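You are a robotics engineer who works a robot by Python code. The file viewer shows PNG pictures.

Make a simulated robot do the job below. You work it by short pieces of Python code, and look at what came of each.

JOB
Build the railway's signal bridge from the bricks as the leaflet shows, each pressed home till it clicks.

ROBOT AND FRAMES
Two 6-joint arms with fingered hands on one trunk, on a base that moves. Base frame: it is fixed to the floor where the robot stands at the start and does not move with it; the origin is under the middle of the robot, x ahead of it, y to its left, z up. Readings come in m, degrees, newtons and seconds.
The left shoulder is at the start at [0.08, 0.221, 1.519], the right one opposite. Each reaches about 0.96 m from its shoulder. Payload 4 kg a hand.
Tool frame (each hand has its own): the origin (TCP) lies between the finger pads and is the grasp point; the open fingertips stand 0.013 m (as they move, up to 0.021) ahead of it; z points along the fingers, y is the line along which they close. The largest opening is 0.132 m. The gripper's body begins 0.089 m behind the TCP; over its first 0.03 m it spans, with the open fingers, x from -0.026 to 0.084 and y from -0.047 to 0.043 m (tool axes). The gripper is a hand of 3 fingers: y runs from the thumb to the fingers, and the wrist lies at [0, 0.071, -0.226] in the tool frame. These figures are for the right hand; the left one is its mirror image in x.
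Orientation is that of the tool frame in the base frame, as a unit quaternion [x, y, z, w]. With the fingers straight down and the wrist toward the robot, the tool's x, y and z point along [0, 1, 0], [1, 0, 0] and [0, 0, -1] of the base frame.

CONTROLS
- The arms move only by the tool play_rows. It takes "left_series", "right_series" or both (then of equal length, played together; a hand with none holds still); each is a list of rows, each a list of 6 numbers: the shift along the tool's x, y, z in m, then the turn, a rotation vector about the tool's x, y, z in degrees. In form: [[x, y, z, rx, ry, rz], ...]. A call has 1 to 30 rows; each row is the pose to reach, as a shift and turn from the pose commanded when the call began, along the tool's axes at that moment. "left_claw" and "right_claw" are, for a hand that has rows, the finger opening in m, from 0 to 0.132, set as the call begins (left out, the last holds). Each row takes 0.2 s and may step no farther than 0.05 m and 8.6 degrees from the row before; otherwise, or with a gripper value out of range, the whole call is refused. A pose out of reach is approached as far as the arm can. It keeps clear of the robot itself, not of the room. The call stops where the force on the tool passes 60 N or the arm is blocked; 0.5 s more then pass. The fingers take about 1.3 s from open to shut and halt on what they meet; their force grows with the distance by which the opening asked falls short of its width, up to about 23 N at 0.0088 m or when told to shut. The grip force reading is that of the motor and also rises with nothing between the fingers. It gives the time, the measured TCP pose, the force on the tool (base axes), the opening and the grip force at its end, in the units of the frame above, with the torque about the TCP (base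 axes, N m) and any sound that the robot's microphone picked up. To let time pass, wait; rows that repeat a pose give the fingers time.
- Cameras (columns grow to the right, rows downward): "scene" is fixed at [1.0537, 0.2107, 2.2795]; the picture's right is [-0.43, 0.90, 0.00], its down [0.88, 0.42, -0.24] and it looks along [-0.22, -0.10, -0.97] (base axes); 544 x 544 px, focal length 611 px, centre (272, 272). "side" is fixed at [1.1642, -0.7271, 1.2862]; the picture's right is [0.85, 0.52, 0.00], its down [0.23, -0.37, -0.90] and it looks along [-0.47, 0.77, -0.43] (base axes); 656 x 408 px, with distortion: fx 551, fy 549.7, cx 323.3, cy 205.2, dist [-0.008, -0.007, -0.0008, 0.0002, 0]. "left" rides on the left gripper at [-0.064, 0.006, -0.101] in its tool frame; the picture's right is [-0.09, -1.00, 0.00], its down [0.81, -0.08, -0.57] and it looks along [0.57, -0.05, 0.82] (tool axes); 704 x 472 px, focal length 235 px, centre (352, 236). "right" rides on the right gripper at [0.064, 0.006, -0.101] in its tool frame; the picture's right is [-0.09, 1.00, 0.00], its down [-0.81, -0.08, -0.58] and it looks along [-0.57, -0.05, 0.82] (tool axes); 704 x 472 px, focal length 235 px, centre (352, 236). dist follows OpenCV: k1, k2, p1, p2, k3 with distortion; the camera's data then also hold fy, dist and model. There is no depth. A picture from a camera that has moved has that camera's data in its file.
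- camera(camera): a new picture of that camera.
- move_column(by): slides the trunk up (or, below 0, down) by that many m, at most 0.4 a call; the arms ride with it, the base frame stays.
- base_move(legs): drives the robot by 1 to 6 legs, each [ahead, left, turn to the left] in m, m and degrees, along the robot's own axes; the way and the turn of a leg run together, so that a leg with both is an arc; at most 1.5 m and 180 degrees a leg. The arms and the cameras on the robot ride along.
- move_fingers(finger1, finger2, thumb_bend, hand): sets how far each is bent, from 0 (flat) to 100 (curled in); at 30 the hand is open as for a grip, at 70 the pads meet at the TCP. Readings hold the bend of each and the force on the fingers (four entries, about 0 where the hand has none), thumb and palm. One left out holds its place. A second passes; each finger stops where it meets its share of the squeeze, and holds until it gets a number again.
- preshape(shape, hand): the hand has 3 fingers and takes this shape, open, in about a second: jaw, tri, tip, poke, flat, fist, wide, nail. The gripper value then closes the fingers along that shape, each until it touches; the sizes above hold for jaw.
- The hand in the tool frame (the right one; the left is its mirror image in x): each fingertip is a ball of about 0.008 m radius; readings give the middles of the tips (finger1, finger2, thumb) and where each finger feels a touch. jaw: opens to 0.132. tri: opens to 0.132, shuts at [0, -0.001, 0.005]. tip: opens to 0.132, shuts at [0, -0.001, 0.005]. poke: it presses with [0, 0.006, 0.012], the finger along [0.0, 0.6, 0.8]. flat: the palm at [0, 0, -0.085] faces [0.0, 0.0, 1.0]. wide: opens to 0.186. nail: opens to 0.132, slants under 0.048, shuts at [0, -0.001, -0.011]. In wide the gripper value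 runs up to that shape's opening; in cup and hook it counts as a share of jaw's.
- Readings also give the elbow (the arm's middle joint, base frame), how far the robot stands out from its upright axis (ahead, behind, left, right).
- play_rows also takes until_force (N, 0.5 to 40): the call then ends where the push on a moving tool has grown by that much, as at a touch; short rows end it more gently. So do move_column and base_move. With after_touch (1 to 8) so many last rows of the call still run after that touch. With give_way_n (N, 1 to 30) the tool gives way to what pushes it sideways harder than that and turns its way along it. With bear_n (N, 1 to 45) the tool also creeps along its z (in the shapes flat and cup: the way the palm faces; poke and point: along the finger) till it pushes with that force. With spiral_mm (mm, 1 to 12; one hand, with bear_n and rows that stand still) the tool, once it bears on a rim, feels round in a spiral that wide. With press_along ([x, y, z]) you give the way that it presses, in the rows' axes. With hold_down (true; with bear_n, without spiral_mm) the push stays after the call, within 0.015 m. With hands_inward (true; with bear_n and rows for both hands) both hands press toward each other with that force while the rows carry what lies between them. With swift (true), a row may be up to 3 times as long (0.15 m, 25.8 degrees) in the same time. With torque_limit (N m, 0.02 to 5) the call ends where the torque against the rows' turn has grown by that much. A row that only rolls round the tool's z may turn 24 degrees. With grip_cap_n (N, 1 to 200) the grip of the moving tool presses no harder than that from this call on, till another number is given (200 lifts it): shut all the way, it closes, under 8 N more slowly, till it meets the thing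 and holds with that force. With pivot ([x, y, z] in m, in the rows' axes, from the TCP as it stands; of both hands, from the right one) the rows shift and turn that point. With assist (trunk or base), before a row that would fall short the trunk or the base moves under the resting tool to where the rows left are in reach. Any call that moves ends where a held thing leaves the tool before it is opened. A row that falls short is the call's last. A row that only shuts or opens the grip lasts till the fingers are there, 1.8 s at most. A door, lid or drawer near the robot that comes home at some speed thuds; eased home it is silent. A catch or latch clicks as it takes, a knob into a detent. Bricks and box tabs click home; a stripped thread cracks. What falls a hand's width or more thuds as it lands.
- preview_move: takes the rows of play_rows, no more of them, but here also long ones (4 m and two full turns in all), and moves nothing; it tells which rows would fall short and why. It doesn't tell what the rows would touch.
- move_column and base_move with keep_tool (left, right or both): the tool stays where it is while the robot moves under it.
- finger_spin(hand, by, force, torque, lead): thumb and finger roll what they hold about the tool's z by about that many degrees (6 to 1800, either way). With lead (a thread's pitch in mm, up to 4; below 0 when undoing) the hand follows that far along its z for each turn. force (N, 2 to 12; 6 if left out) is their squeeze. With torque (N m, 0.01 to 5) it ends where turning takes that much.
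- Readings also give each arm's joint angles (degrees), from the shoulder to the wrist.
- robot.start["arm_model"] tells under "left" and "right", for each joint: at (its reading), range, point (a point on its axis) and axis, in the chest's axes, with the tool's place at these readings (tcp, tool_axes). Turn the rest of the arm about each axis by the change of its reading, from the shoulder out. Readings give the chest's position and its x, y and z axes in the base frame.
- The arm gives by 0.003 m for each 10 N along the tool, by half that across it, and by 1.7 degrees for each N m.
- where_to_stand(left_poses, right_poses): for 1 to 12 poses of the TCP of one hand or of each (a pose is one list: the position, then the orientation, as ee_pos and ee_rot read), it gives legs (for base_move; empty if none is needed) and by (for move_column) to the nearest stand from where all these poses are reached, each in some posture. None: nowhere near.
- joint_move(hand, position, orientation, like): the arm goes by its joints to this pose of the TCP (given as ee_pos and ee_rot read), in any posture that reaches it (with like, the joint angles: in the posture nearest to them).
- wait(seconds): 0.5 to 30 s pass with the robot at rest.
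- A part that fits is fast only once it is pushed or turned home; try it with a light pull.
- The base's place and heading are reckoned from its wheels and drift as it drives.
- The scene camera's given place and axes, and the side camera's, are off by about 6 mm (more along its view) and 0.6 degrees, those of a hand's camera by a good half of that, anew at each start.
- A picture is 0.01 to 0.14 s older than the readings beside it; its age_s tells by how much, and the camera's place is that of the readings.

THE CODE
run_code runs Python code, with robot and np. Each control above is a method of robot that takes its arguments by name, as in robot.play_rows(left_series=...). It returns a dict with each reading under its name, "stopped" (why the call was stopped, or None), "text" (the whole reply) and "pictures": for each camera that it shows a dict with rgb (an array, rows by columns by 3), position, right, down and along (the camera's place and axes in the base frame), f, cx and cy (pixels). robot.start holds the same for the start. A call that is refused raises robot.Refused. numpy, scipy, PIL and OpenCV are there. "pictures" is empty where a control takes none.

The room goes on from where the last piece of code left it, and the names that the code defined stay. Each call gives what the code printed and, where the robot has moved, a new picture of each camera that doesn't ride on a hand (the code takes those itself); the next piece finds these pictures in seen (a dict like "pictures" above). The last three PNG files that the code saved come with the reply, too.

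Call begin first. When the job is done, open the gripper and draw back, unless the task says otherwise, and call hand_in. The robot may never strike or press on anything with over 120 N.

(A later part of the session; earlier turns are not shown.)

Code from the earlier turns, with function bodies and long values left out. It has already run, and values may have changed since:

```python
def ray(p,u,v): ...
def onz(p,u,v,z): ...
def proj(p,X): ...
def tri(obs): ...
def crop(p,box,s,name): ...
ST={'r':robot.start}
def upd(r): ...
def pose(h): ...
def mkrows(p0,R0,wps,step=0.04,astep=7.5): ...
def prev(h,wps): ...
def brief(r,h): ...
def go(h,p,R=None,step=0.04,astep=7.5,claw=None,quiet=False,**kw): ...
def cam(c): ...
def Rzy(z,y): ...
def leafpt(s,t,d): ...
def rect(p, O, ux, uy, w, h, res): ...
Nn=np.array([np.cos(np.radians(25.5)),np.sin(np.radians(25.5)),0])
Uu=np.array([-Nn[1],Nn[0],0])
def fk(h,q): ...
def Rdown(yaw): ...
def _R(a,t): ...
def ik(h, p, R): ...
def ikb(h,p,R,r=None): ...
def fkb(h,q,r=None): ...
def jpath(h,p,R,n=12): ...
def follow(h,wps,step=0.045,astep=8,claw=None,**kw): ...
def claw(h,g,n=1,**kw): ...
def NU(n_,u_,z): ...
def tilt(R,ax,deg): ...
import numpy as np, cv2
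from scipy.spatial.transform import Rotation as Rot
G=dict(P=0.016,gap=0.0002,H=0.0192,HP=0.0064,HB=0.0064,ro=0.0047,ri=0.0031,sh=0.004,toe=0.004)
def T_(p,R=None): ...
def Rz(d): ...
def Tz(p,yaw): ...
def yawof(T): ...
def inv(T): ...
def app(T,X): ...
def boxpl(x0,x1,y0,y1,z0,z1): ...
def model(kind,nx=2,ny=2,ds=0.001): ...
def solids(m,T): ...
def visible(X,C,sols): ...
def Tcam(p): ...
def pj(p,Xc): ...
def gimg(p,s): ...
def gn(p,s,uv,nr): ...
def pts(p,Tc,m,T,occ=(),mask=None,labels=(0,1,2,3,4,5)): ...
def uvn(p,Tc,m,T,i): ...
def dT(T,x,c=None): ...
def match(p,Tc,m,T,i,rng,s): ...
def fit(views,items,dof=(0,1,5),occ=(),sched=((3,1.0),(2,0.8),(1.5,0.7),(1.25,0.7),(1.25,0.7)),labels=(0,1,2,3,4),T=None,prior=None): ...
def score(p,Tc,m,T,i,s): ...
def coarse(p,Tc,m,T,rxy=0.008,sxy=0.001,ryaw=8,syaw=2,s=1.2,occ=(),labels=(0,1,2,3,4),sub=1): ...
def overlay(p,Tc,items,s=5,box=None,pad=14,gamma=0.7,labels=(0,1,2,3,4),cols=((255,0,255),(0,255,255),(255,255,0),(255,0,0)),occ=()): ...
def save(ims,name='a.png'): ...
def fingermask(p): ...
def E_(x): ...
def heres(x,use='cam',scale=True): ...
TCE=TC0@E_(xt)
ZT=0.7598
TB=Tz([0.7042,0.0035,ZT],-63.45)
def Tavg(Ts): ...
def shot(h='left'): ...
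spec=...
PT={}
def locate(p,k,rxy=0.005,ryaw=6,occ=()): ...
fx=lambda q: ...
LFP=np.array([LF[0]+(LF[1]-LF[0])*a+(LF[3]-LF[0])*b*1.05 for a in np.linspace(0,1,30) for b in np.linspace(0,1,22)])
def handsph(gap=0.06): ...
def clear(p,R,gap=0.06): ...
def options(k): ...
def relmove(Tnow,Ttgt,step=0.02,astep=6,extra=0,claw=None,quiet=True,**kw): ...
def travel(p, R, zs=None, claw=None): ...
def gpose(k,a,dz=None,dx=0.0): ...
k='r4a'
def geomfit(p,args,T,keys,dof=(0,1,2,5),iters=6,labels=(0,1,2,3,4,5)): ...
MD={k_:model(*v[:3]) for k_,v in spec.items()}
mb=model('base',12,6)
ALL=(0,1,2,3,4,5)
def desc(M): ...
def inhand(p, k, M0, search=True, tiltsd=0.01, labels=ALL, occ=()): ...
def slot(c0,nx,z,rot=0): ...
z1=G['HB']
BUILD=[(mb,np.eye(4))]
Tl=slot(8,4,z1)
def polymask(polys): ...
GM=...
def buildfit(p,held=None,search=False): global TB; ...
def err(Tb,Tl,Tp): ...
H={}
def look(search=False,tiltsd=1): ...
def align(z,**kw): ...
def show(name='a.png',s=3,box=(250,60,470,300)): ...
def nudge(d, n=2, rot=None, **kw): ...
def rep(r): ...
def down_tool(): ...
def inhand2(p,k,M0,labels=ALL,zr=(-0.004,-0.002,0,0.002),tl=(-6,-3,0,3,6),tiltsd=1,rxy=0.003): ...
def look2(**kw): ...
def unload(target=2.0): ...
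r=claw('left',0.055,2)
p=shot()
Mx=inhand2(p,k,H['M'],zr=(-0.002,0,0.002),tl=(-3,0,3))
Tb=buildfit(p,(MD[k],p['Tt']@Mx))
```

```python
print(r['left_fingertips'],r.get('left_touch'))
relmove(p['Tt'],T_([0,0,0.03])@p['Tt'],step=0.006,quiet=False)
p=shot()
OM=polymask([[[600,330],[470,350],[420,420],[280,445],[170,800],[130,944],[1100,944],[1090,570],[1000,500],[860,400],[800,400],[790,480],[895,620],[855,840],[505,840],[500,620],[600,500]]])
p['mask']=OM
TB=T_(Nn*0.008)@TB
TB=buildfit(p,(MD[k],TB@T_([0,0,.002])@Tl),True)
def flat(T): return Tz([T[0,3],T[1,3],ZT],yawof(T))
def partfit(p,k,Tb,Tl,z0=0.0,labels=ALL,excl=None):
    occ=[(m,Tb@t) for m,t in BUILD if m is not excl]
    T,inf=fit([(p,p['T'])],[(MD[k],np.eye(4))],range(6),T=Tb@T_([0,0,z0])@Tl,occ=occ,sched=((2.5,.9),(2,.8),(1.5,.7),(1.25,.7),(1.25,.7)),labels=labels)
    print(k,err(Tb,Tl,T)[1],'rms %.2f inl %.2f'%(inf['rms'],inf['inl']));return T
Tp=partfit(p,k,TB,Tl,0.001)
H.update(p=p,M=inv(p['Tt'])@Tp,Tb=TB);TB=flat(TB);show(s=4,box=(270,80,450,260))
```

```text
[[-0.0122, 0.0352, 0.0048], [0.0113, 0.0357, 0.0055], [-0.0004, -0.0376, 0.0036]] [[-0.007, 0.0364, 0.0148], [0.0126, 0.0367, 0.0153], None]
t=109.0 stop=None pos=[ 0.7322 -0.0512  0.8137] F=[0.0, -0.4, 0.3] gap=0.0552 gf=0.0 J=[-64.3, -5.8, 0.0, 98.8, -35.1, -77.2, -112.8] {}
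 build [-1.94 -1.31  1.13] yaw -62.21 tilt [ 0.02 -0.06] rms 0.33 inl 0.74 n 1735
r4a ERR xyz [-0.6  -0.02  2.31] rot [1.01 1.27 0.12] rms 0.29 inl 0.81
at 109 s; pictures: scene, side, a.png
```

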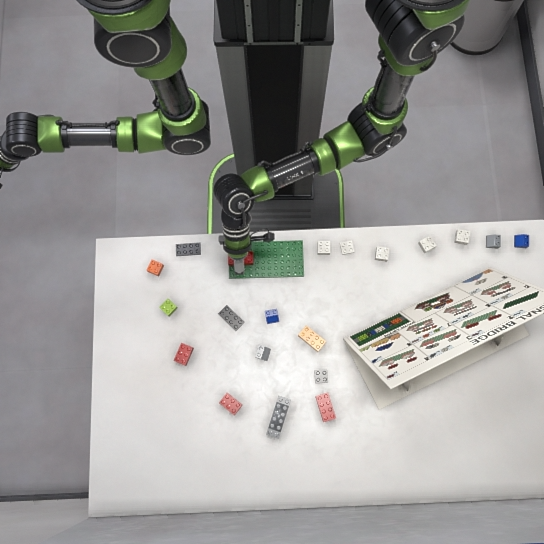

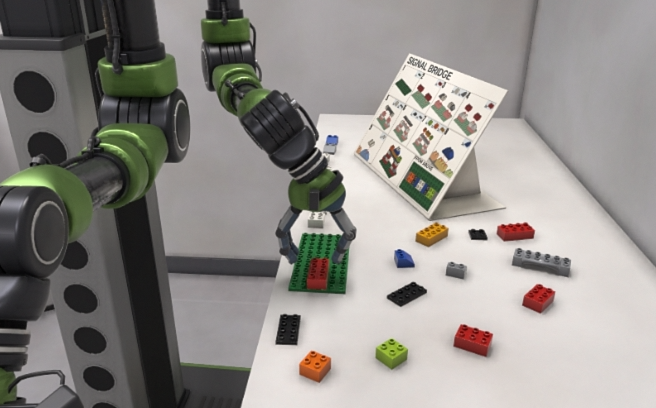

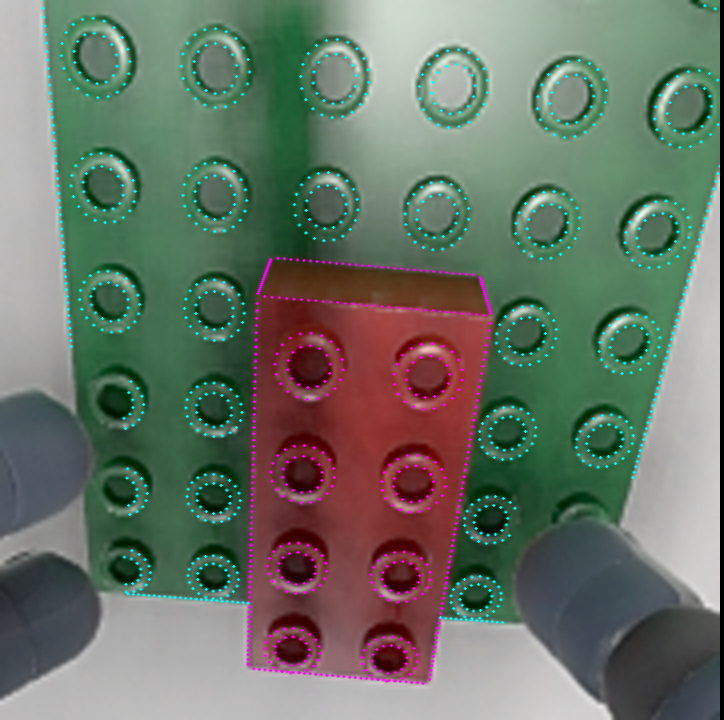

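```python
r=claw('left',0.0,2);print(r['left_fingertips'],r['left_finger forces'])
p=shot()
Tg=T_(app(TB@Tl,np.array([0,0.003,G['H']+0.004+0.015+0.004])),Rdown(yawof(TB)-90))
relmove(p['Tt'],Tg,step=0.008,extra=1,quiet=False)
p=shot();H['p']=p
r=nudge([0,0,-0.012],n=12,until_force=4);rep(r);print(r['left_fingertips'],r.get('left_touch'))
r=upd(robot.play_rows(left_series=[[0]*6]*8,bear_n=25));rep(r);print(r['left_fingertips'],r.get('left_touch'))
p=shot();crop(p,(250,110,470,300),4,'a.png')
```

```text
[[-0.0121, 0.0009, 0.0038], [0.0125, 0.0006, 0.0045], [-0.0005, -0.003, 0.0017]] [0.0, 0.1, 0.1, 0.0, 0.0, 0.0]
t=112.5 stop=None pos=[ 0.7419 -0.0516  0.8061] F=[0.1, -0.1, 0.6] gap=0.0 gf=22.8 J=[-64.2, -5.3, 0.0, 96.9, -37.0, -75.7, -110.5] {}
time_s: 114.6 | left_ee_pos: [0.7417, -0.0509, 0.8032] | left_ft_force: [-1.3, -0.2, 4.5] | left_wrist_torque: [-0.01, 0.02, -0.03] | left_finger_gap: 0.0 | left_gripper_force: 8.5 | left_finger forces: [0.1, 0.1, 0.0, 0.0, 0.0, 0.0] | left joints allow a turn about the tool's z of: [50.0, -70.0] | stopped in row 8 (left hand): the force on the tool changed by as much as was asked; the commanded pose now lies on the row's line, as far along as the tool got
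[[-0.0118, 0.0018, 0.0047], [0.0122, 0.0033, 0.0048], [-0.0006, -0.003, 0.0019]] None
time_s: 116.4 | left_ee_pos: [0.7412, -0.0518, 0.8009] | left_ft_force: [-3.1, 2.7, 24.2] | left_mean force: [-2.51, 1.77, 20.03] | left_wrist_torque: [0.01, 0.01, -0.08] | left_finger_gap: 0.0 | left_gripper_force: 5.5 | left_finger forces: [0.0, 0.0, 0.0, 0.0, 29.7, 0.0] | left joints allow a turn about the tool's z of: [50.0, -70.0]
[[-0.0117, 0.0, 0.0035], [0.0123, 0.0018, 0.0042], [-0.0006, -0.0028, 0.0018]] [None, None, [0.0019, -0.0019, 0.0054]]
at 116 s; pictures: scene, side, a.png
```

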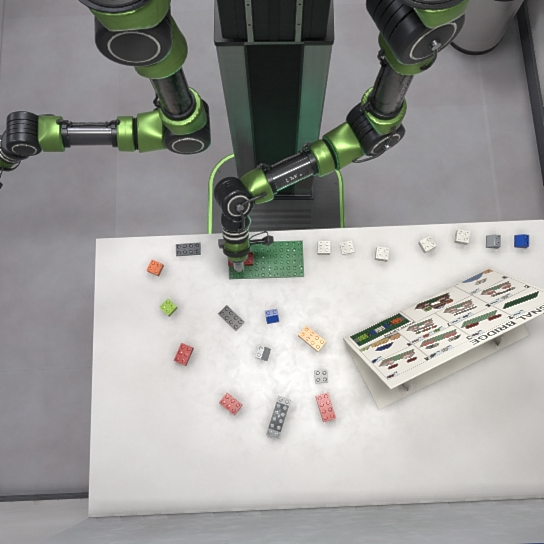

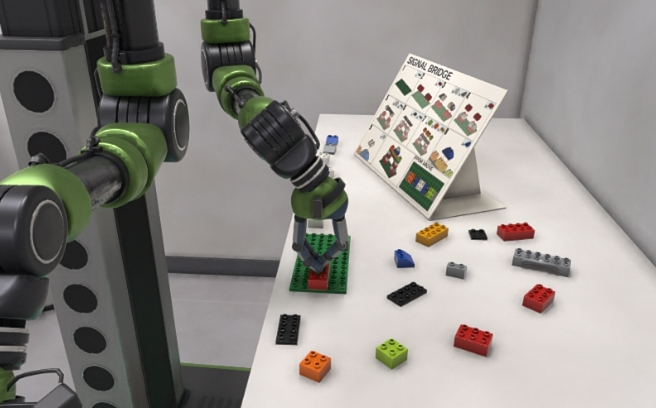

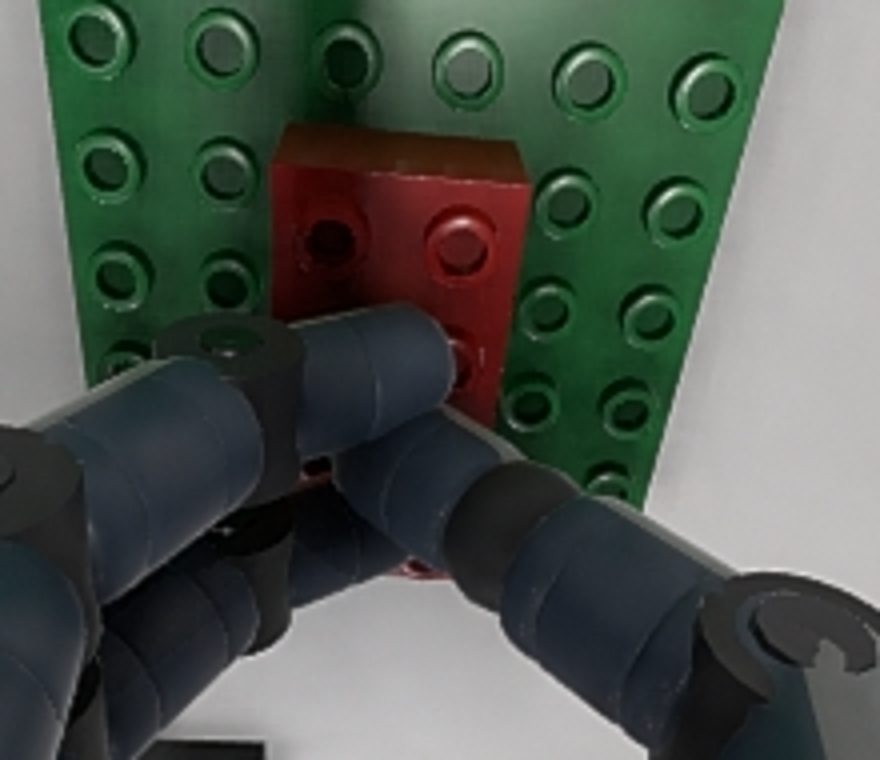

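```python
r=upd(robot.play_rows(left_series=[[0]*6]*8,bear_n=42));rep(r);print(r['left_fingertips'],r.get('left_touch'))
p=shot();crop(p,(250,110,470,300),3,'a.png')
```

```text
time_s: 118.2 | left_ee_pos: [0.7413, -0.0518, 0.7996] | left_ft_force: [-5.5, 3.1, 41.4] | left_mean force: [-5.07, 4.52, 38.36] | left_wrist_torque: [-0.06, 0.1, -0.02] | left_finger_gap: 0.0 | left_gripper_force: 5.1 | left_finger forces: [0.1, 0.0, 0.0, 0.0, 35.0, 0.0] | left joints allow a turn about the tool's z of: [50.0, -70.0] | heard: click
[[-0.0117, 0.0, 0.0035], [0.012, 0.0011, 0.003], [-0.0006, -0.0028, 0.0018]] [None, None, [0.0028, -0.0021, 0.0056]]
at 118 s; pictures: scene, side, a.png
```

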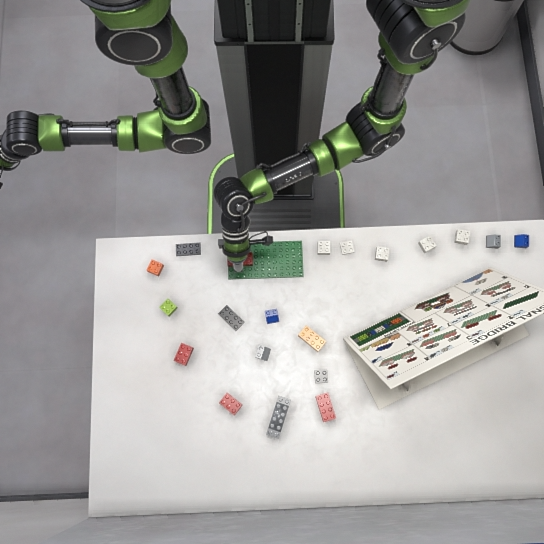

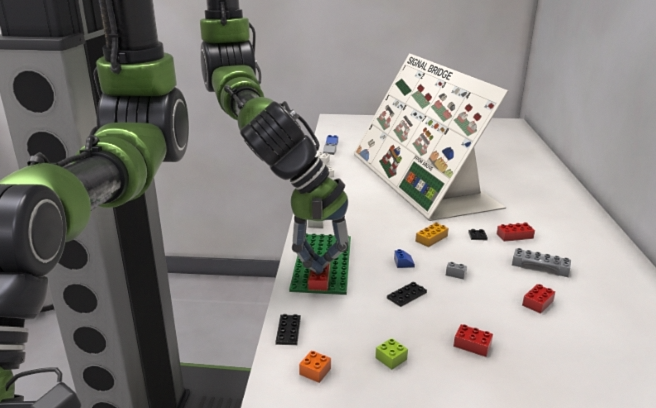

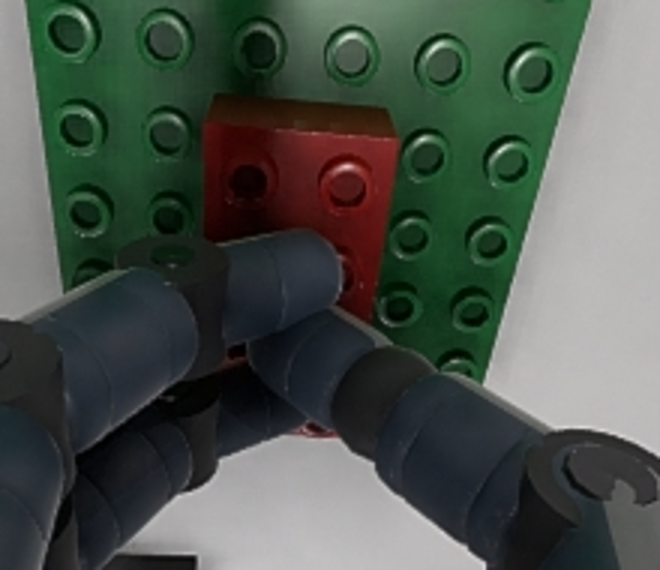

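```python
def lift(dz,step=0.006,claw=None):
    p0,R0=pose('left');return relmove(T_(p0,R0),T_(p0+[0,0,dz],R0),step=step,claw=claw)
def check(k,Tl,z0=0.0,name='a.png',box=(250,60,470,280),s=3,mask=None):
    global TB
    p=shot();p['mask']=OM if mask is None else mask
    Tb=buildfit(p,(MD[k],TB@Tl),True);TB=flat(Tb)
    Tp=partfit(p,k,Tb,Tl,z0,excl=MD[k])
    H.update(p=p,k=k,Tl=Tl,M=inv(p['Tt'])@Tp,Tb=Tb)
    if name: save(overlay(p,p['T'],[(MD[k],Tp)]+[(m,Tb@t) for m,t in BUILD if m is not MD[k]],s=s,box=box,cols=((255,0,255),)+((0,255,255),)*30),name)
lift(0.028,0.004);claw('left',0.055,2)
check(k,Tl)
```

```text
build [ 1.78 -0.06  0.49] yaw -61.99 tilt [-0.    0.02] rms 0.33 inl 0.75 n 1592
r4a ERR xyz [-0.23  0.08  0.45] rot [0.16 0.08 0.14] rms 0.29 inl 0.85
at 122 s; pictures: scene, side, a.png
```

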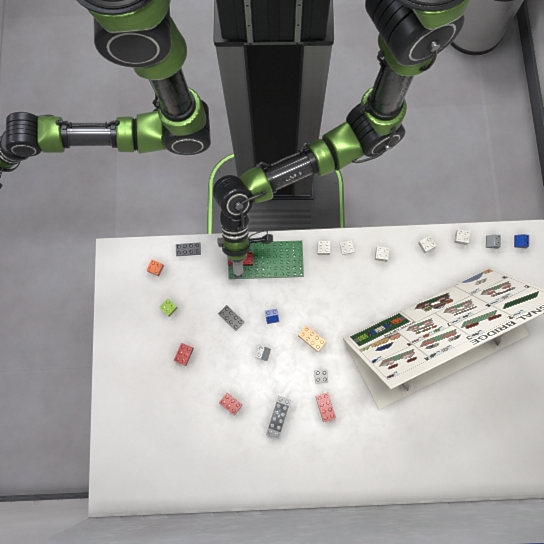

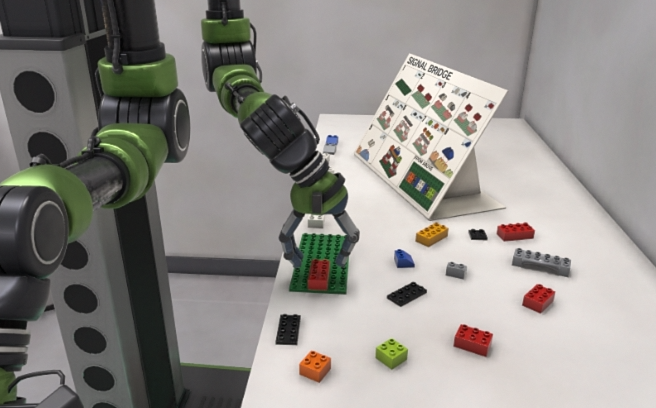

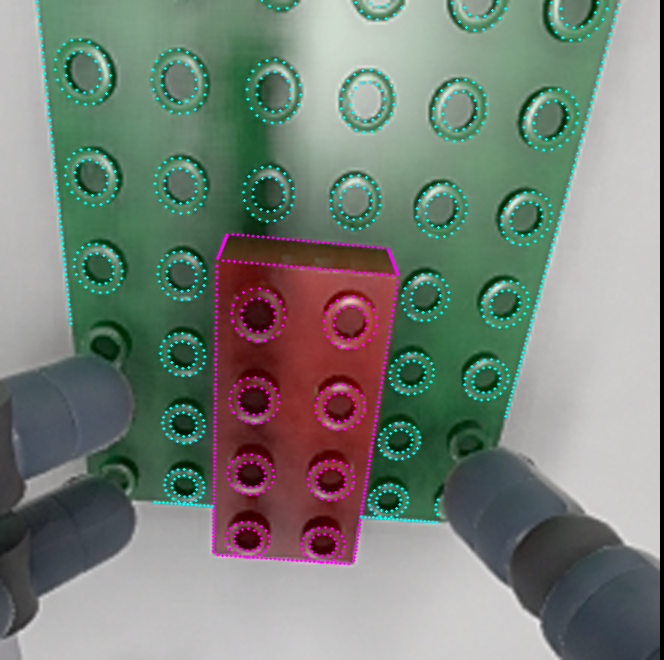

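```python
BUILD.append((MD['r4a'],Tl));DONE=['r4a']
def fake(x,y,hd,z):
    return {'chest position':np.array([x,y,z]),'chest axes':Rz(hd).T,'robot x, y, heading':[x,y,hd]}
def optsof(k):
    return [90,270,0,180] if MD[k]['nx']==2 and MD[k]['kind']!='slope' else [90,270]
def best(k,x,y,hd,zs=(1.55,1.5,1.44,1.38,1.32),opts=None,chk=True):
    o=(-99,None,None);r0=ST['r']
    for a in (opts or optsof(k)):
        if (k,a) in BAD: continue
        R=Rdown(yawof(PT[k])+a);p=PT[k][:3,3]+[0,0,0.018]
        for z in zs:
            f=fake(x,y,hd,z);m=min(ikb('left',p,R,f)[1],ikb('left',p+[0,0,0.06],R,f)[1])
            if m>o[0]:o=(m,a,z)
    return o
BAD={('r4b',90),('k2',90),('k2',180),('greyB',90)}
x0,y0,h0=ST['r']['robot x, y, heading'];res=[]
rest=[k for k in spec if k not in DONE and k not in('w1','wp','w2','w3','w4')]
for dn in (0,0.04):
  for du in (-0.04,0,0.05):
    for dh in (0,-15,-25,-35):
        x,y=(np.array([x0,y0,0])+Nn*dn+Uu*du)[:2]
        ms=[int(best(k,x,y,h0+dh)[0]) for k in rest]
        pm=[int(max(ikb('left',app(TB,np.array([xx,0,zz])),Rdown(yawof(TB)-90),fake(x,y,h0+dh,z))[1] for z in (1.44,1.55))) for xx in(-.07,.07) for zz in (0.03,0.17)]
        print(dn,du,dh,ms,pm)
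print(rest)
```

```text
0 -0.04 0 [41, 27, 33, 3, 53, 31, 7, 39, 16, 8, 20, 3, 32, 30] [45, 30, 46, 39]
0 -0.04 -15 [49, 30, 41, 0, 52, 36, 6, 43, 21, 9, 20, 14, 8, 19] [37, 26, 53, 36]
0 -0.04 -25 [49, 34, 37, 1, 50, 34, 4, 48, 28, 13, 26, 12, -5, 9] [32, 23, 49, 34]
0 -0.04 -35 [56, 39, 34, 1, 48, 38, 1, 50, 29, 19, 30, 20, -19, -4] [27, 17, 44, 30]
0 0 0 [40, 27, 32, -3, 52, 30, 15, 32, 15, 4, -99, 3, 33, 31] [49, 33, 42, 37]
0 0 -15 [44, 31, 41, -2, 56, 32, 15, 34, 19, 4, 20, 13, 9, 15] [42, 28, 50, 33]
0 0 -25 [51, 36, 38, -6, 54, 37, 13, 39, 26, 7, 25, 10, -5, 10] [37, 25, 49, 31]
0 0 -35 [52, 35, 35, 0, 49, 42, 10, 46, 26, 12, 22, 18, -19, -3] [32, 22, 46, 29]
0 0.05 0 [40, 26, 30, -3, 51, -99, 19, 22, 14, -1, -99, 3, 36, 32] [50, 38, 39, 36]
0 0.05 -15 [45, 29, 36, 0, 55, 34, 24, 23, 17, -1, 25, 2, 10, 19] [48, 32, 48, 31]
0 0.05 -25 [47, 34, 32, 2, 56, 34, 23, 27, 17, -1, 21, 8, -5, 12] [43, 29, 47, 29]
0 0.05 -35 [49, 36, 36, 3, 52, 39, 20, 33, 23, 1, 23, 16, -19, -1] [38, 26, 45, 27]
0.04 -0.04 0 [42, 30, 28, -2, 54, 31, 10, 38, 21, 7, 22, 6, 26, 25] [41, 28, 39, 35]
0.04 -0.04 -15 [51, 36, 36, 2, 53, 35, 11, 43, 26, 8, 24, 10, 3, 19] [34, 24, 45, 31]
0.04 -0.04 -25 [52, 36, 33, 0, 47, 41, 9, 47, 26, 12, 30, 17, -11, 5] [30, 20, 45, 28]
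0.04 -0.04 -35 [57, 41, 30, -2, 42, 41, 4, 44, 27, 15, 29, 25, -24, -8] [26, 15, 42, 25]
0.04 0 0 [44, 26, 27, -5, 58, 36, 18, 29, 20, 3, 16, 5, 27, 25] [46, 31, 36, 34]
0.04 0 -15 [45, 32, 35, 0, 55, 39, 19, 33, 24, 3, 25, 8, 3, 20] [39, 27, 43, 29]
0.04 0 -25 [53, 38, 34, 1, 49, 38, 18, 39, 23, 5, 21, 15, -11, 6] [35, 25, 44, 26]
0.04 0 -35 [50, 39, 31, 2, 44, 42, 15, 44, 24, 7, 27, 22, -24, -7] [31, 21, 41, 23]
0.04 0.05 0 [41, 27, 26, 2, 53, 34, 27, 19, 9, -3, 21, 5, 29, 26] [42, 35, 34, 32]
0.04 0.05 -15 [49, 35, 32, 7, 51, 36, 28, 20, 14, -4, 23, 7, 3, 22] [46, 31, 41, 27]
0.04 0.05 -25 [46, 35, 33, 10, 52, 41, 28, 24, 20, -3, 25, 14, -12, 7] [41, 28, 43, 24]
0.04 0.05 -35 [50, 41, 32, 11, 47, 40, 26, 32, 20, -1, 30, 12, -25, -6] [37, 26, 40, 22]
['orange', 'lime', 'k4a', 'k4b', 'blueA', 'r3a', 'greyA', 'yellow', 'k2', 'r3b', 'arch', 'r4b', 'greyB', 'blueB']
at 122 s; pictures: none, as the robot has not moved
```

```python
def topz(): return ZT+max(t[2,3]+m['h'] for m,t in BUILD)+0.004
def safez(): return max(topz()+0.05,ZT+0.075)
def setcol(z):
    d=z-ST['r']['chest position'][2]
    if abs(d)>0.015:
        r=upd(robot.move_column(by=float(d),keep_tool='left'));print('column',r['chest position'][2],r['stopped'])
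def home(claw=None):
    travel(app(TB,np.array([-0.02,0,0]))*[1,1,0]+[0,0,safez()],Rdown(yawof(TB)-90),zs=max(safez(),pose('left')[0][2]),claw=claw)
def reloc(rxy=0.007,ryaw=3,mask=None,apply=True):
    global TB,LFP
    p=shot();p['mask']=OM if mask is None else mask
    T,s=coarse(p,p['T'],mb,TB,rxy=rxy,ryaw=ryaw,syaw=1,sub=5,occ=[(m,TB@t) for m,t in BUILD[1:]])
    T0=TB;TB=T;TB=flat(buildfit(p));D=TB@inv(T0);print('shift',np.round(1000*(TB-T0)[:2,3],1),round(yawof(D),2))
    if apply:
        for k_ in PT:PT[k_]=D@PT[k_]
        LFP=app(D,LFP)
    return p
def drive(legs):
    r=upd(robot.base_move(legs=legs));print('drive',r['stopped'],r['robot x, y, heading'],r['left_ee_pos'])
lift(0.04,0.02)
drive([[0,0,-20]])
home();p=reloc()
save(overlay(p,p['T'],[(m,TB@t) for m,t in BUILD],s=2,labels=(0,1,2,3)))
options('r4b');options('greyA');options('greyB');options('r3b')
```

```text
drive None [0.4308, -0.1056, 6.3] [0.7418, -0.1615, 0.8482]
t=127.0 stop=None pos=[0.7016 0.0242 0.8388] F=[-0.2, -0.3, 0.1] gap=0.0543 gf=0.0 J=[-47.2, -28.0, 0.0, 120.2, -37.6, -78.6, -107.8] {}
 build [ 0.14 -0.13  0.41] yaw -62.12 tilt [ 0.05 -0.07] rms 0.30 inl 0.80 n 3468
shift [ 1.1 -1.1] -0.13
r4b a90 yaw 130 m=[-99  25  33  24  16] clr -0.032 | a270 yaw -50 m=[-99 -99  12   2  -7] clr 0.065
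greyA a90 yaw -171 m=[17 12  9  6  4] clr 0.130 | a270 yaw 9 m=[-99 -99 -14 -25 -36] clr 0.175
greyB a90 yaw 26 m=[ 22  15   5  -4 -12] clr 0.010 | a270 yaw -154 m=[2 2 2 2 2] clr 0.022
r3b a90 yaw 168 m=[-99 -99   5   3   1] clr 0.199 | a270 yaw -12 m=[-99 -99 -99 -99 -99] clr 0.251
at 127 s; pictures: scene, side, a.png
```

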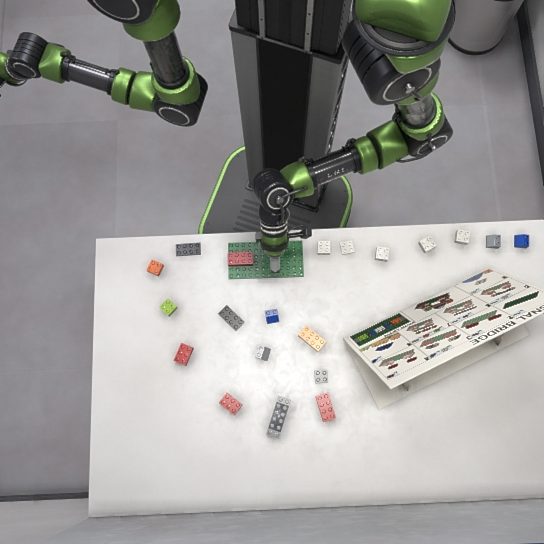

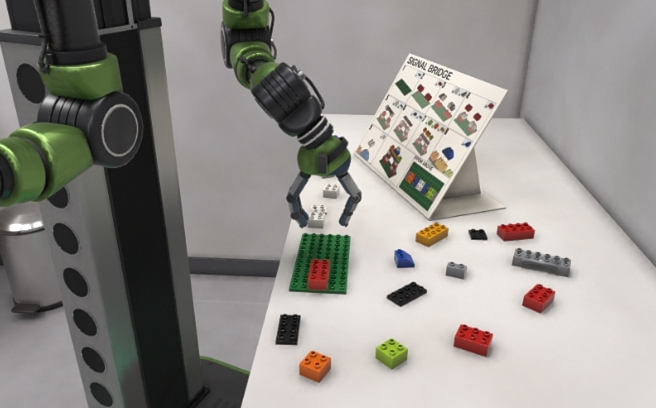

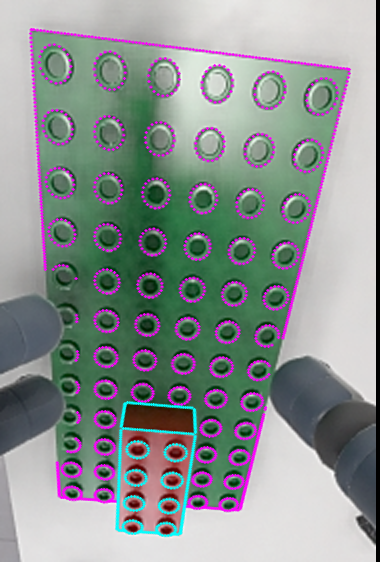

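```python
def approach(k,a,dz=0.020,dx=0.0,op=0.055,hov=0.035,zs=None):
    Tg=gpose(k,a,dz,dx)
    travel(Tg[:3,3]+[0,0,hov],Tg[:3,:3],zs=zs or max(safez(),pose('left')[0][2]),claw=op)
    p=shot();p['mask']=OM
    T,s=coarse(p,p['T'],MD[k],PT[k],rxy=0.009,ryaw=9,syaw=1.5,sub=2)
    T,inf=fit([(p,p['T'])],[(MD[k],np.eye(4))],(0,1,2,5),T=T,labels=ALL)
    print(k,'moved',np.round(1000*(T[:3,3]-PT[k][:3,3]),1),round(yawof(T)-yawof(PT[k]),1),'rms %.2f inl %.2f'%(inf['rms'],inf['inl']))
    H.update(k=k,a=a,dz=dz,dx=dx,p=p,inl=inf['inl']);PT[k]=T
    H['im']=[overlay(p,p['T'],[(MD[k],T)],s=3,pad=25)];save(H['im'])
def descend():
    k=H['k'];p=H['p'];Tg=gpose(k,H['a'],H['dz'],H['dx'])
    r=relmove(p['Tt'],Tg,step=0.008,extra=1,until_force=4)
    p=shot();H['M']=inhand(p,k,inv(p['Tt'])@PT[k],tiltsd=0.003);H['p']=p
    H['im'].append(overlay(p,TCE,[(MD[k],H['M'])],s=3,pad=25));save(H['im']);return r
def grab(**kw):
    k=H['k'];r=claw('left',0.0,2,**kw);print('gap',r['left_finger_gap'],r['left_finger forces'],r['left_ft_force'],r.get('left_touch'))
    lift(0.035,0.008);p=shot();H['M']=inhand2(p,k,H['M'],zr=(-0.002,0),tl=(0,3));H['p']=p
    H['im'].append(overlay(p,TCE,[(MD[k],H['M'])],s=3,pad=25));save(H['im'])
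approach('r4b',270)
```

```text
t=130.6 stop=None pos=[0.9811 0.2954 0.8176] F=[0.6, 0.5, 0.1] gap=0.0543 gf=0.1 J=[6.1, 29.3, 0.0, 52.5, -35.3, -100.7, -62.6] {}
r4b moved [ 1.3 -1.1  0.6] 2.3 rms 0.23 inl 0.88
at 131 s; pictures: scene, side, a.png
```

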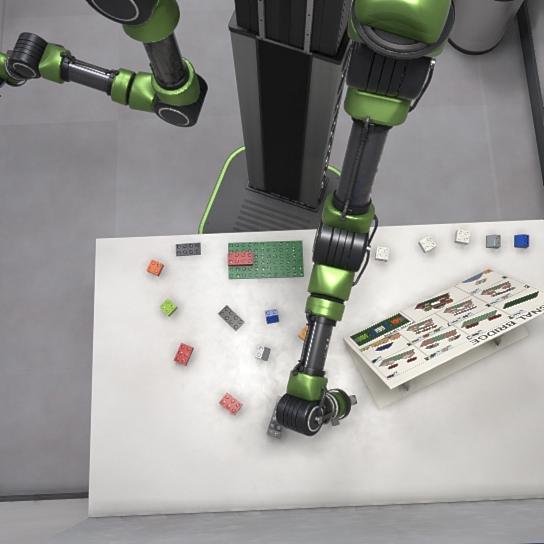

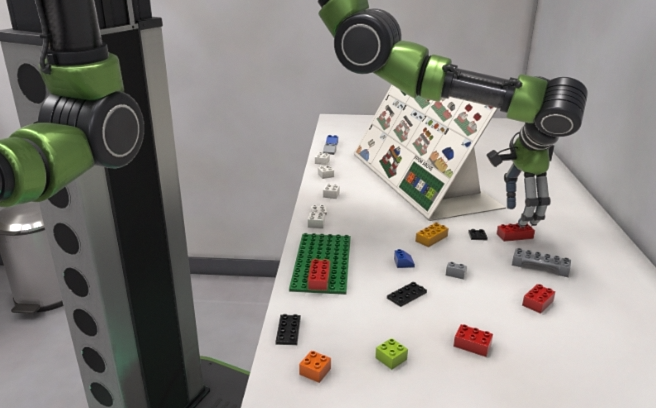

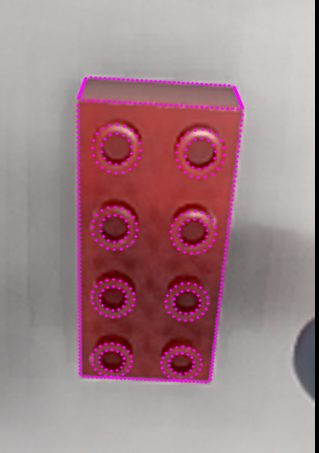

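```python
def carry(c0,z,rot=None,hov=0.02):
    k=H['k'];rot=(270-H['a']) if rot is None else rot
    H['Tl']=slot(c0,MD[k]['nx'],z,rot)
    Tt=TB@T_([0,0,hov])@H['Tl']@inv(H['M'])
    travel(Tt[:3,3],Tt[:3,:3],zs=max(safez()+0.005,Tt[2,3]))
    look(True)
def servo(zh=0.0065,tol=0.0004,n=4):
    align(zh+0.001);look()
    for i in range(n):
        E=H['E'];Rl=H['Tl'][:3,:3];e=Rl@E[:3,3];a=Rl@np.degrees(Rot.from_matrix(E[:3,:3]).as_rotvec())
        if np.abs(e[:2]).max()<tol and abs(a[2])<0.4 and np.abs(a[:2]).max()<1.0:break
        nudge([-0.75*e[0],-0.75*e[1],0.7*(zh-e[2])],n=3,rot=-0.6*a*(np.abs(a)>[0.6,0.6,0.25]));look()
def touch(d=0.009,f=5):
    r=nudge([0,0,-d],n=int(d/0.0007),until_force=f);rep(r);return r
def press(f,n=8,**kw):
    r=upd(robot.play_rows(left_series=[[0]*6]*n,bear_n=f,press_along=down_tool(),**kw));rep(r);return r
descend();grab();carry(0,z1);servo();show('b.png')
```

```text
inhand xyz [-0.16  0.55 18.59] rot [ 0.2   0.1  -0.25] rms 0.23 inl 0.89
gap 0.0267 [11.6, 11.2, 0.0, 0.0, 22.7, 0.0] [-0.2, 0.3, -0.4] [[-0.0107, 0.0159, 0.0047], [0.0121, 0.0158, 0.0046], [-0.0004, -0.015, 0.0037]]
inhand xyz [-0.33  0.34 17.58] rot [2.53 0.35 0.39] rms 0.25 inl 0.87
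t=139.5 stop=None pos=[0.6852 0.0628 0.8067] F=[-0.2, -0.7, 0.0] gap=0.0268 gf=23.3 J=[-38.2, -32.4, 0.0, 117.5, -34.6, -68.6, -111.7] {}
inhand xyz [-0.65  0.43 17.13] rot [2.26 0.15 0.42] rms 0.28 inl 0.85
 build [-0.51  0.03  0.94] yaw -62.20 tilt [-0.05  0.03] rms 0.29 inl 0.79 n 2569
  ERR xyz [-1.92  1.69 23.74] rot [-0.38  0.27  0.01]
inhand xyz [-0.74  0.07 17.11] rot [ 1.01 -0.15  0.43] rms 0.29 inl 0.84
 build [-1.65  0.18 -0.26] yaw -62.23 tilt [-0.    0.02] rms 0.30 inl 0.79 n 2716
  ERR xyz [ 0.46 -0.66  7.09] rot [-1.6  0.5  0.1]
inhand xyz [-0.74  0.1  17.09] rot [ 0.92 -0.16  0.42] rms 0.29 inl 0.84
 build [-1.31  0.12  0.24] yaw -62.19 tilt [-0.1  -0.11] rms 0.30 inl 0.80 n 2719
  ERR xyz [ 0.79 -0.98  6.34] rot [-0.91  0.04  0.13]
inhand xyz [-0.74  0.1  17.09] rot [ 0.88 -0.15  0.43] rms 0.28 inl 0.86
 build [-1.63 -1.04  0.89] yaw -62.29 tilt [-0.13  0.03] rms 0.30 inl 0.80 n 2727
  ERR xyz [-0.   -1.06  6.8 ] rot [0.07 0.09 0.12]
inhand xyz [-0.74  0.06 17.08] rot [ 0.99 -0.11  0.42] rms 0.29 inl 0.84
 build [-0.69 -0.92  0.56] yaw -62.21 tilt [-0.09  0.03] rms 0.30 inl 0.81 n 2723
  ERR xyz [ 0.28 -0.13  6.53] rot [0.28 0.06 0.1 ]
at 143 s; pictures: scene, side, a.png, b.png
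```

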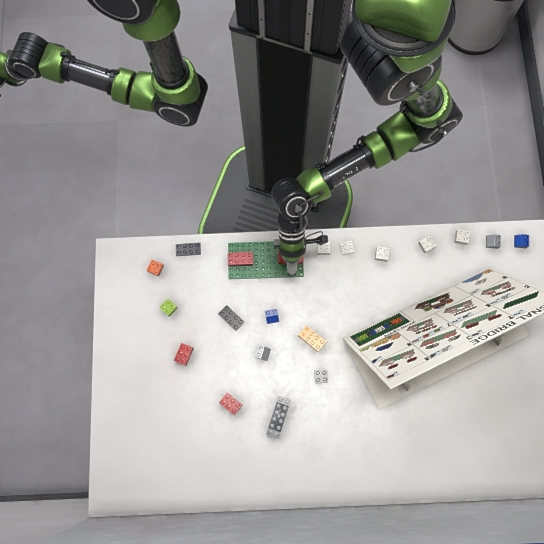

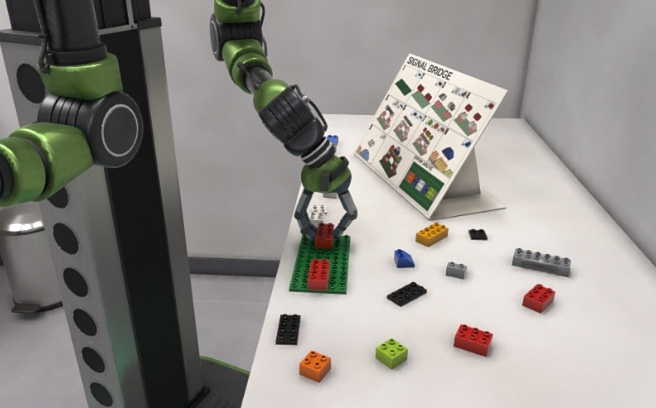

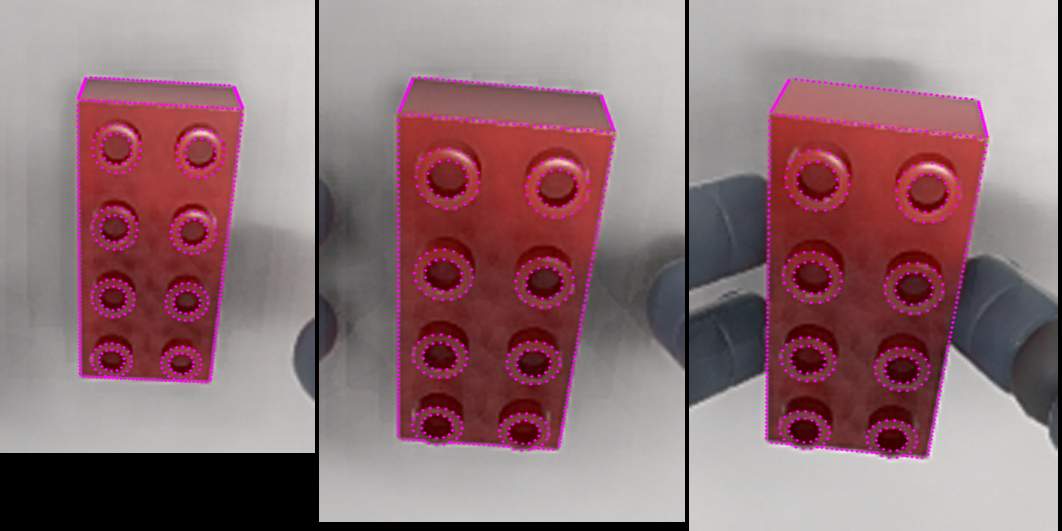

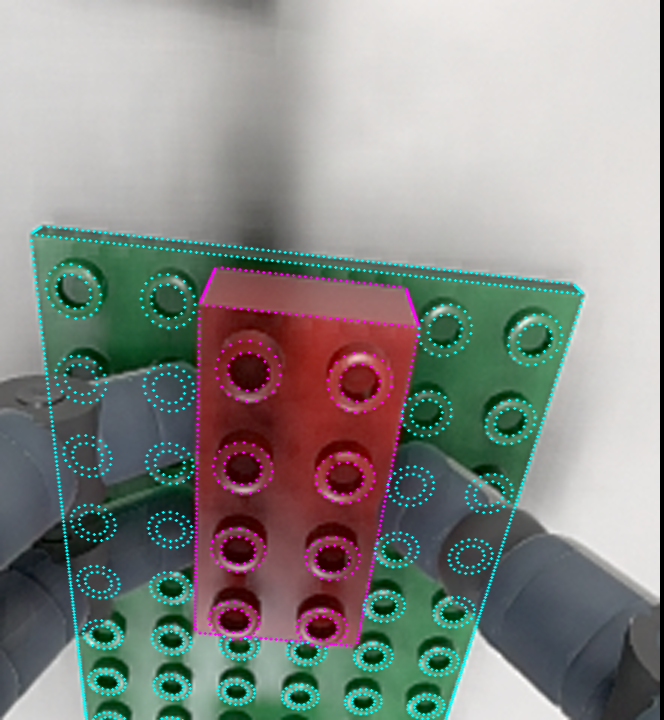

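```python
touch();look();r=press(12,5);look();print(r['left_touch'])
```

```text
time_s: 144.8 | left_ee_pos: [0.6834, 0.0598, 0.7859] | left_ft_force: [-0.6, 0.4, 1.7] | left_wrist_torque: [-0.03, 0.03, -0.02] | left_finger_gap: 0.0267 | left_gripper_force: 22.8 | left_finger forces: [12.0, 11.2, 0.0, 0.0, 23.2, 0.0] | left joints allow a turn about the tool's z of: [40.0, -70.0] | stopped in row 8 (left hand): the force on the tool changed by as much as was asked; the commanded pose now lies on the row's line, as far along as the tool got
inhand xyz [-0.77 -0.08 17.05] rot [ 0.96 -0.52  0.47] rms 0.29 inl 0.83
 build [-0.6   0.24  1.35] yaw -62.20 tilt [-0.06  0.21] rms 0.41 inl 0.59 n 2748
  ERR xyz [1.18 0.22 3.14] rot [0.31 0.6  0.06]
time_s: 145.9 | left_ee_pos: [0.6828, 0.0594, 0.785] | left_ft_force: [-1.4, 1.5, 11.0] | left_mean force: [-0.83, 1.38, 8.97] | left_wrist_torque: [0.05, 0.02, 0.0] | left_finger_gap: 0.0274 | left_gripper_force: 22.9 | left_finger forces: [13.3, 12.5, 0.1, 0.0, 24.8, 0.0] | left joints allow a turn about the tool's z of: [40.0, -80.0]
inhand xyz [-0.93  0.02 16.3 ] rot [ 0.52 -0.79  0.41] rms 0.29 inl 0.86
 build [-0.22 -0.97  0.35] yaw -62.21 tilt [-0.06  0.02] rms 0.31 inl 0.80 n 2751
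  ERR xyz [-0.5   0.03  3.65] rot [-0.06  0.66  0.07]
[[-0.0105, 0.0146, 0.0053], [0.0123, 0.0144, 0.0049], [0.0006, -0.0164, 0.0043]]
at 146 s; pictures: scene, side
```

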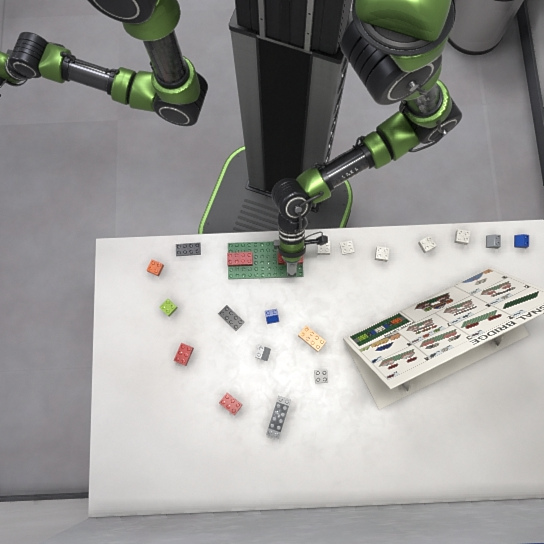

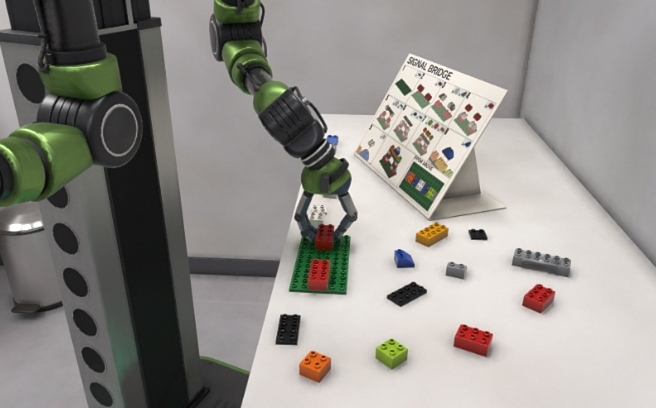

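```python
def buildfit(p,held=None,search=False):
    occ=[held] if held else [];o=[]
    for dz in ((0,) if not search else (0,-0.0012,0.0012)):
        T=T_([0,0,dz])@TB
        T,s=coarse(p,p['T'],mb,T,rxy=0.005 if search else 0.0025,sxy=0.0005 if not search else 0.0008,ryaw=1 if search else 0,syaw=1,sub=4,s=0.9,occ=occ+[(m,T@t) for m,t in BUILD[1:]]);o.append((s,T))
    T=max(o,key=lambda x:x[0])[1]
    T,inf=fit([(p,p['T'])],BUILD,range(6),T=T,occ=occ,sched=((2.5,.9),(2,.8),(2,.8),(1.5,.7),(1.25,.7),(1.25,.7)),labels=ALL,prior=[1,1,1,0.002,0.002,1])
    if inf['inl']<0.66 and not search: return buildfit(p,held,True)
    print(' build',np.round(1000*(T[:3,3]-TB[:3,3]),2),'yaw %.2f'%yawof(T),'tilt',np.round(np.degrees(T[:2,2]),2),'rms %.2f inl %.2f n %d'%(inf['rms'],inf['inl'],inf['n']))
    return T
r=press(22,5);look2(zr=(-0.002,0),tl=(-2,0,2));print(r['left_touch'])
unload(1.0)
r=claw('left',0.038,1);rep(r);print(r.get('left_touch'))
lift(0.03,0.005);claw('left',0.055,1)
check(k:='r4b',H['Tl'],0.0025)
```

```text
time_s: 147.1 | left_ee_pos: [0.6838, 0.0604, 0.7843] | left_ft_force: [-1.1, 4.4, 20.8] | left_mean force: [-1.56, 2.21, 17.89] | left_wrist_torque: [0.08, -0.02, 0.02] | left_finger_gap: 0.0284 | left_gripper_force: 22.7 | left_finger forces: [14.4, 12.9, 0.1, 0.1, 30.1, 0.0] | left joints allow a turn about the tool's z of: [40.0, -80.0]
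inhand xyz [-1.07  0.53 15.64] rot [ 1.69 -1.14  0.47] rms 0.30 inl 0.84
 build [ 0.21 -1.43  0.78] yaw -62.16 tilt [-0.06  0.09] rms 0.31 inl 0.81 n 2761
  ERR xyz [-0.48  0.05  3.  ] rot [ 1.27  0.99 -0.01]
[[-0.0112, 0.0156, 0.0048], [0.0112, 0.0154, 0.004], [0.001, -0.0158, 0.0038]]
unloaded [ 0.12 -0.58  3.19]
time_s: 154.5 | left_ee_pos: [0.6824, 0.0602, 0.7866] | left_ft_force: [0.4, 0.5, -0.2] | left_mean force: [-0.48, 0.23, 0.46] | left_wrist_torque: [0.01, -0.03, -0.02] | left_finger_gap: 0.0369 | left_gripper_force: 0.0 | left_finger forces: [0.1, 0.0, 0.0, 0.0, 0.0, 0.0] | left joints allow a turn about the tool's z of: [40.0, -80.0]
None
 build [-0.39 -1.93  0.95] yaw -62.18 tilt [-0.11  0.08] rms 0.29 inl 0.78 n 3000
r4b ERR xyz [-0.55  0.05  3.29] rot [ 1.31  0.99 -0.05] rms 0.30 inl 0.82
at 157 s; pictures: scene, side, a.png
```

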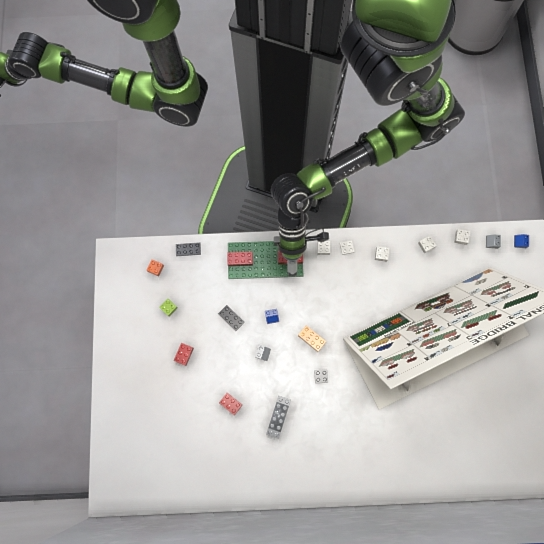

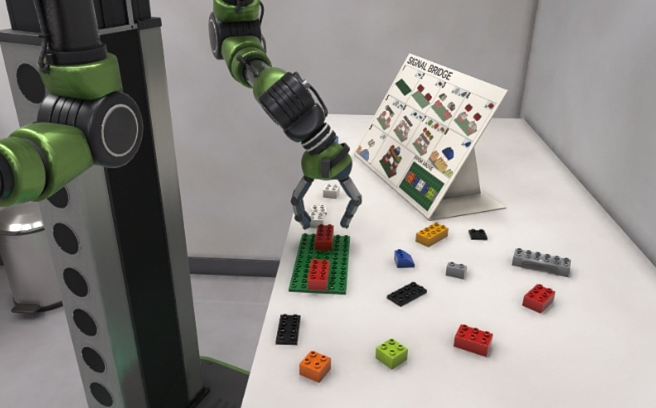

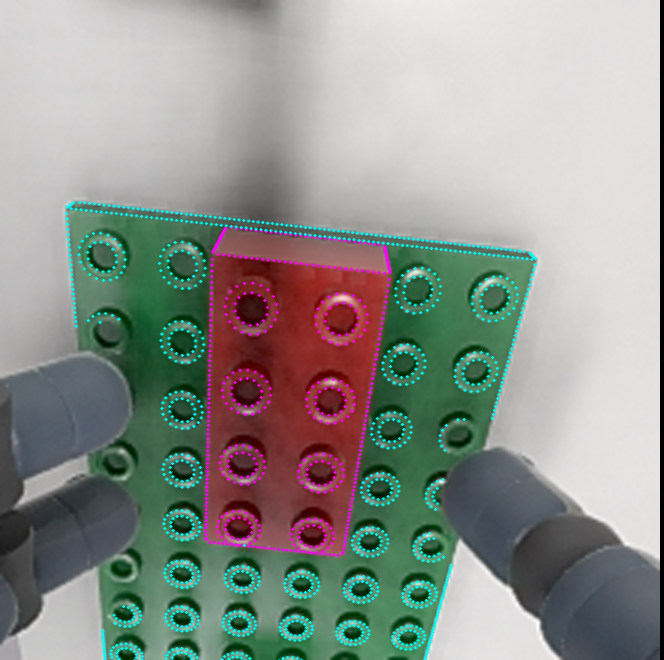

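```python
def toppress(k,Tl,f=(25,42),dx=0.0,dy=0.003,proud=0.003,close=True):
    if close: claw('left',0.0,2)
    p=shot()
    Tg=T_(app(TB@T_(Tl[:3,3]),np.array([dx,dy,MD[k]['h']+proud+0.004+0.015+0.002])),Rdown(yawof(TB)-90))
    relmove(p['Tt'],Tg,step=0.008,extra=1,until_force=6)
    H['p']=shot();touch(0.014,4);heard=False
    for x in f:
        r=press(x)
        heard|='click' in r['text']
    return heard
toppress(k,H['Tl'])
lift(0.028,0.004);claw('left',0.055,2);check(k,H['Tl'])
```

```text
time_s: 163.5 | left_ee_pos: [0.6834, 0.0608, 0.8035] | left_ft_force: [-0.9, -1.6, 5.9] | left_wrist_torque: [-0.01, 0.03, 0.0] | left_finger_gap: 0.0 | left_gripper_force: 6.9 | left_finger forces: [0.1, 0.0, 0.1, 0.0, 0.1, 0.0] | left joints allow a turn about the tool's z of: [40.0, -70.0] | stopped in row 12 (left hand): the force on the tool changed by as much as was asked; the commanded pose now lies on the row's line, as far along as the tool got
time_s: 165.3 | left_ee_pos: [0.6847, 0.061, 0.7993] | left_ft_force: [-2.6, 5.2, 26.7] | left_mean force: [-2.2, 2.22, 19.34] | left_wrist_torque: [-0.02, 0.04, -0.01] | left_finger_gap: 0.0 | left_gripper_force: 5.3 | left_finger forces: [0.1, 0.0, 0.0, 0.0, 31.0, 0.1] | left joints allow a turn about the tool's z of: [40.0, -70.0] | heard: click
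time_s: 167.1 | left_ee_pos: [0.6848, 0.0608, 0.7991] | left_ft_force: [-5.4, 4.7, 41.1] | left_mean force: [-5.3, 5.48, 39.08] | left_wrist_torque: [-0.01, 0.03, 0.01] | left_finger_gap: 0.0 | left_gripper_force: 4.7 | left_finger forces: [0.1, 0.0, 0.0, 0.1, 35.2, 0.0] | left joints allow a turn about the tool's z of: [40.0, -80.0]
 build [ 0.52  1.08 -0.05] yaw -62.51 tilt [-0.02  0.02] rms 0.29 inl 0.79 n 3037
r4b ERR xyz [-0.58 -0.02  0.94] rot [ 0.03  0.46 -0.07] rms 0.31 inl 0.79
at 171 s; pictures: scene, side, a.png
```

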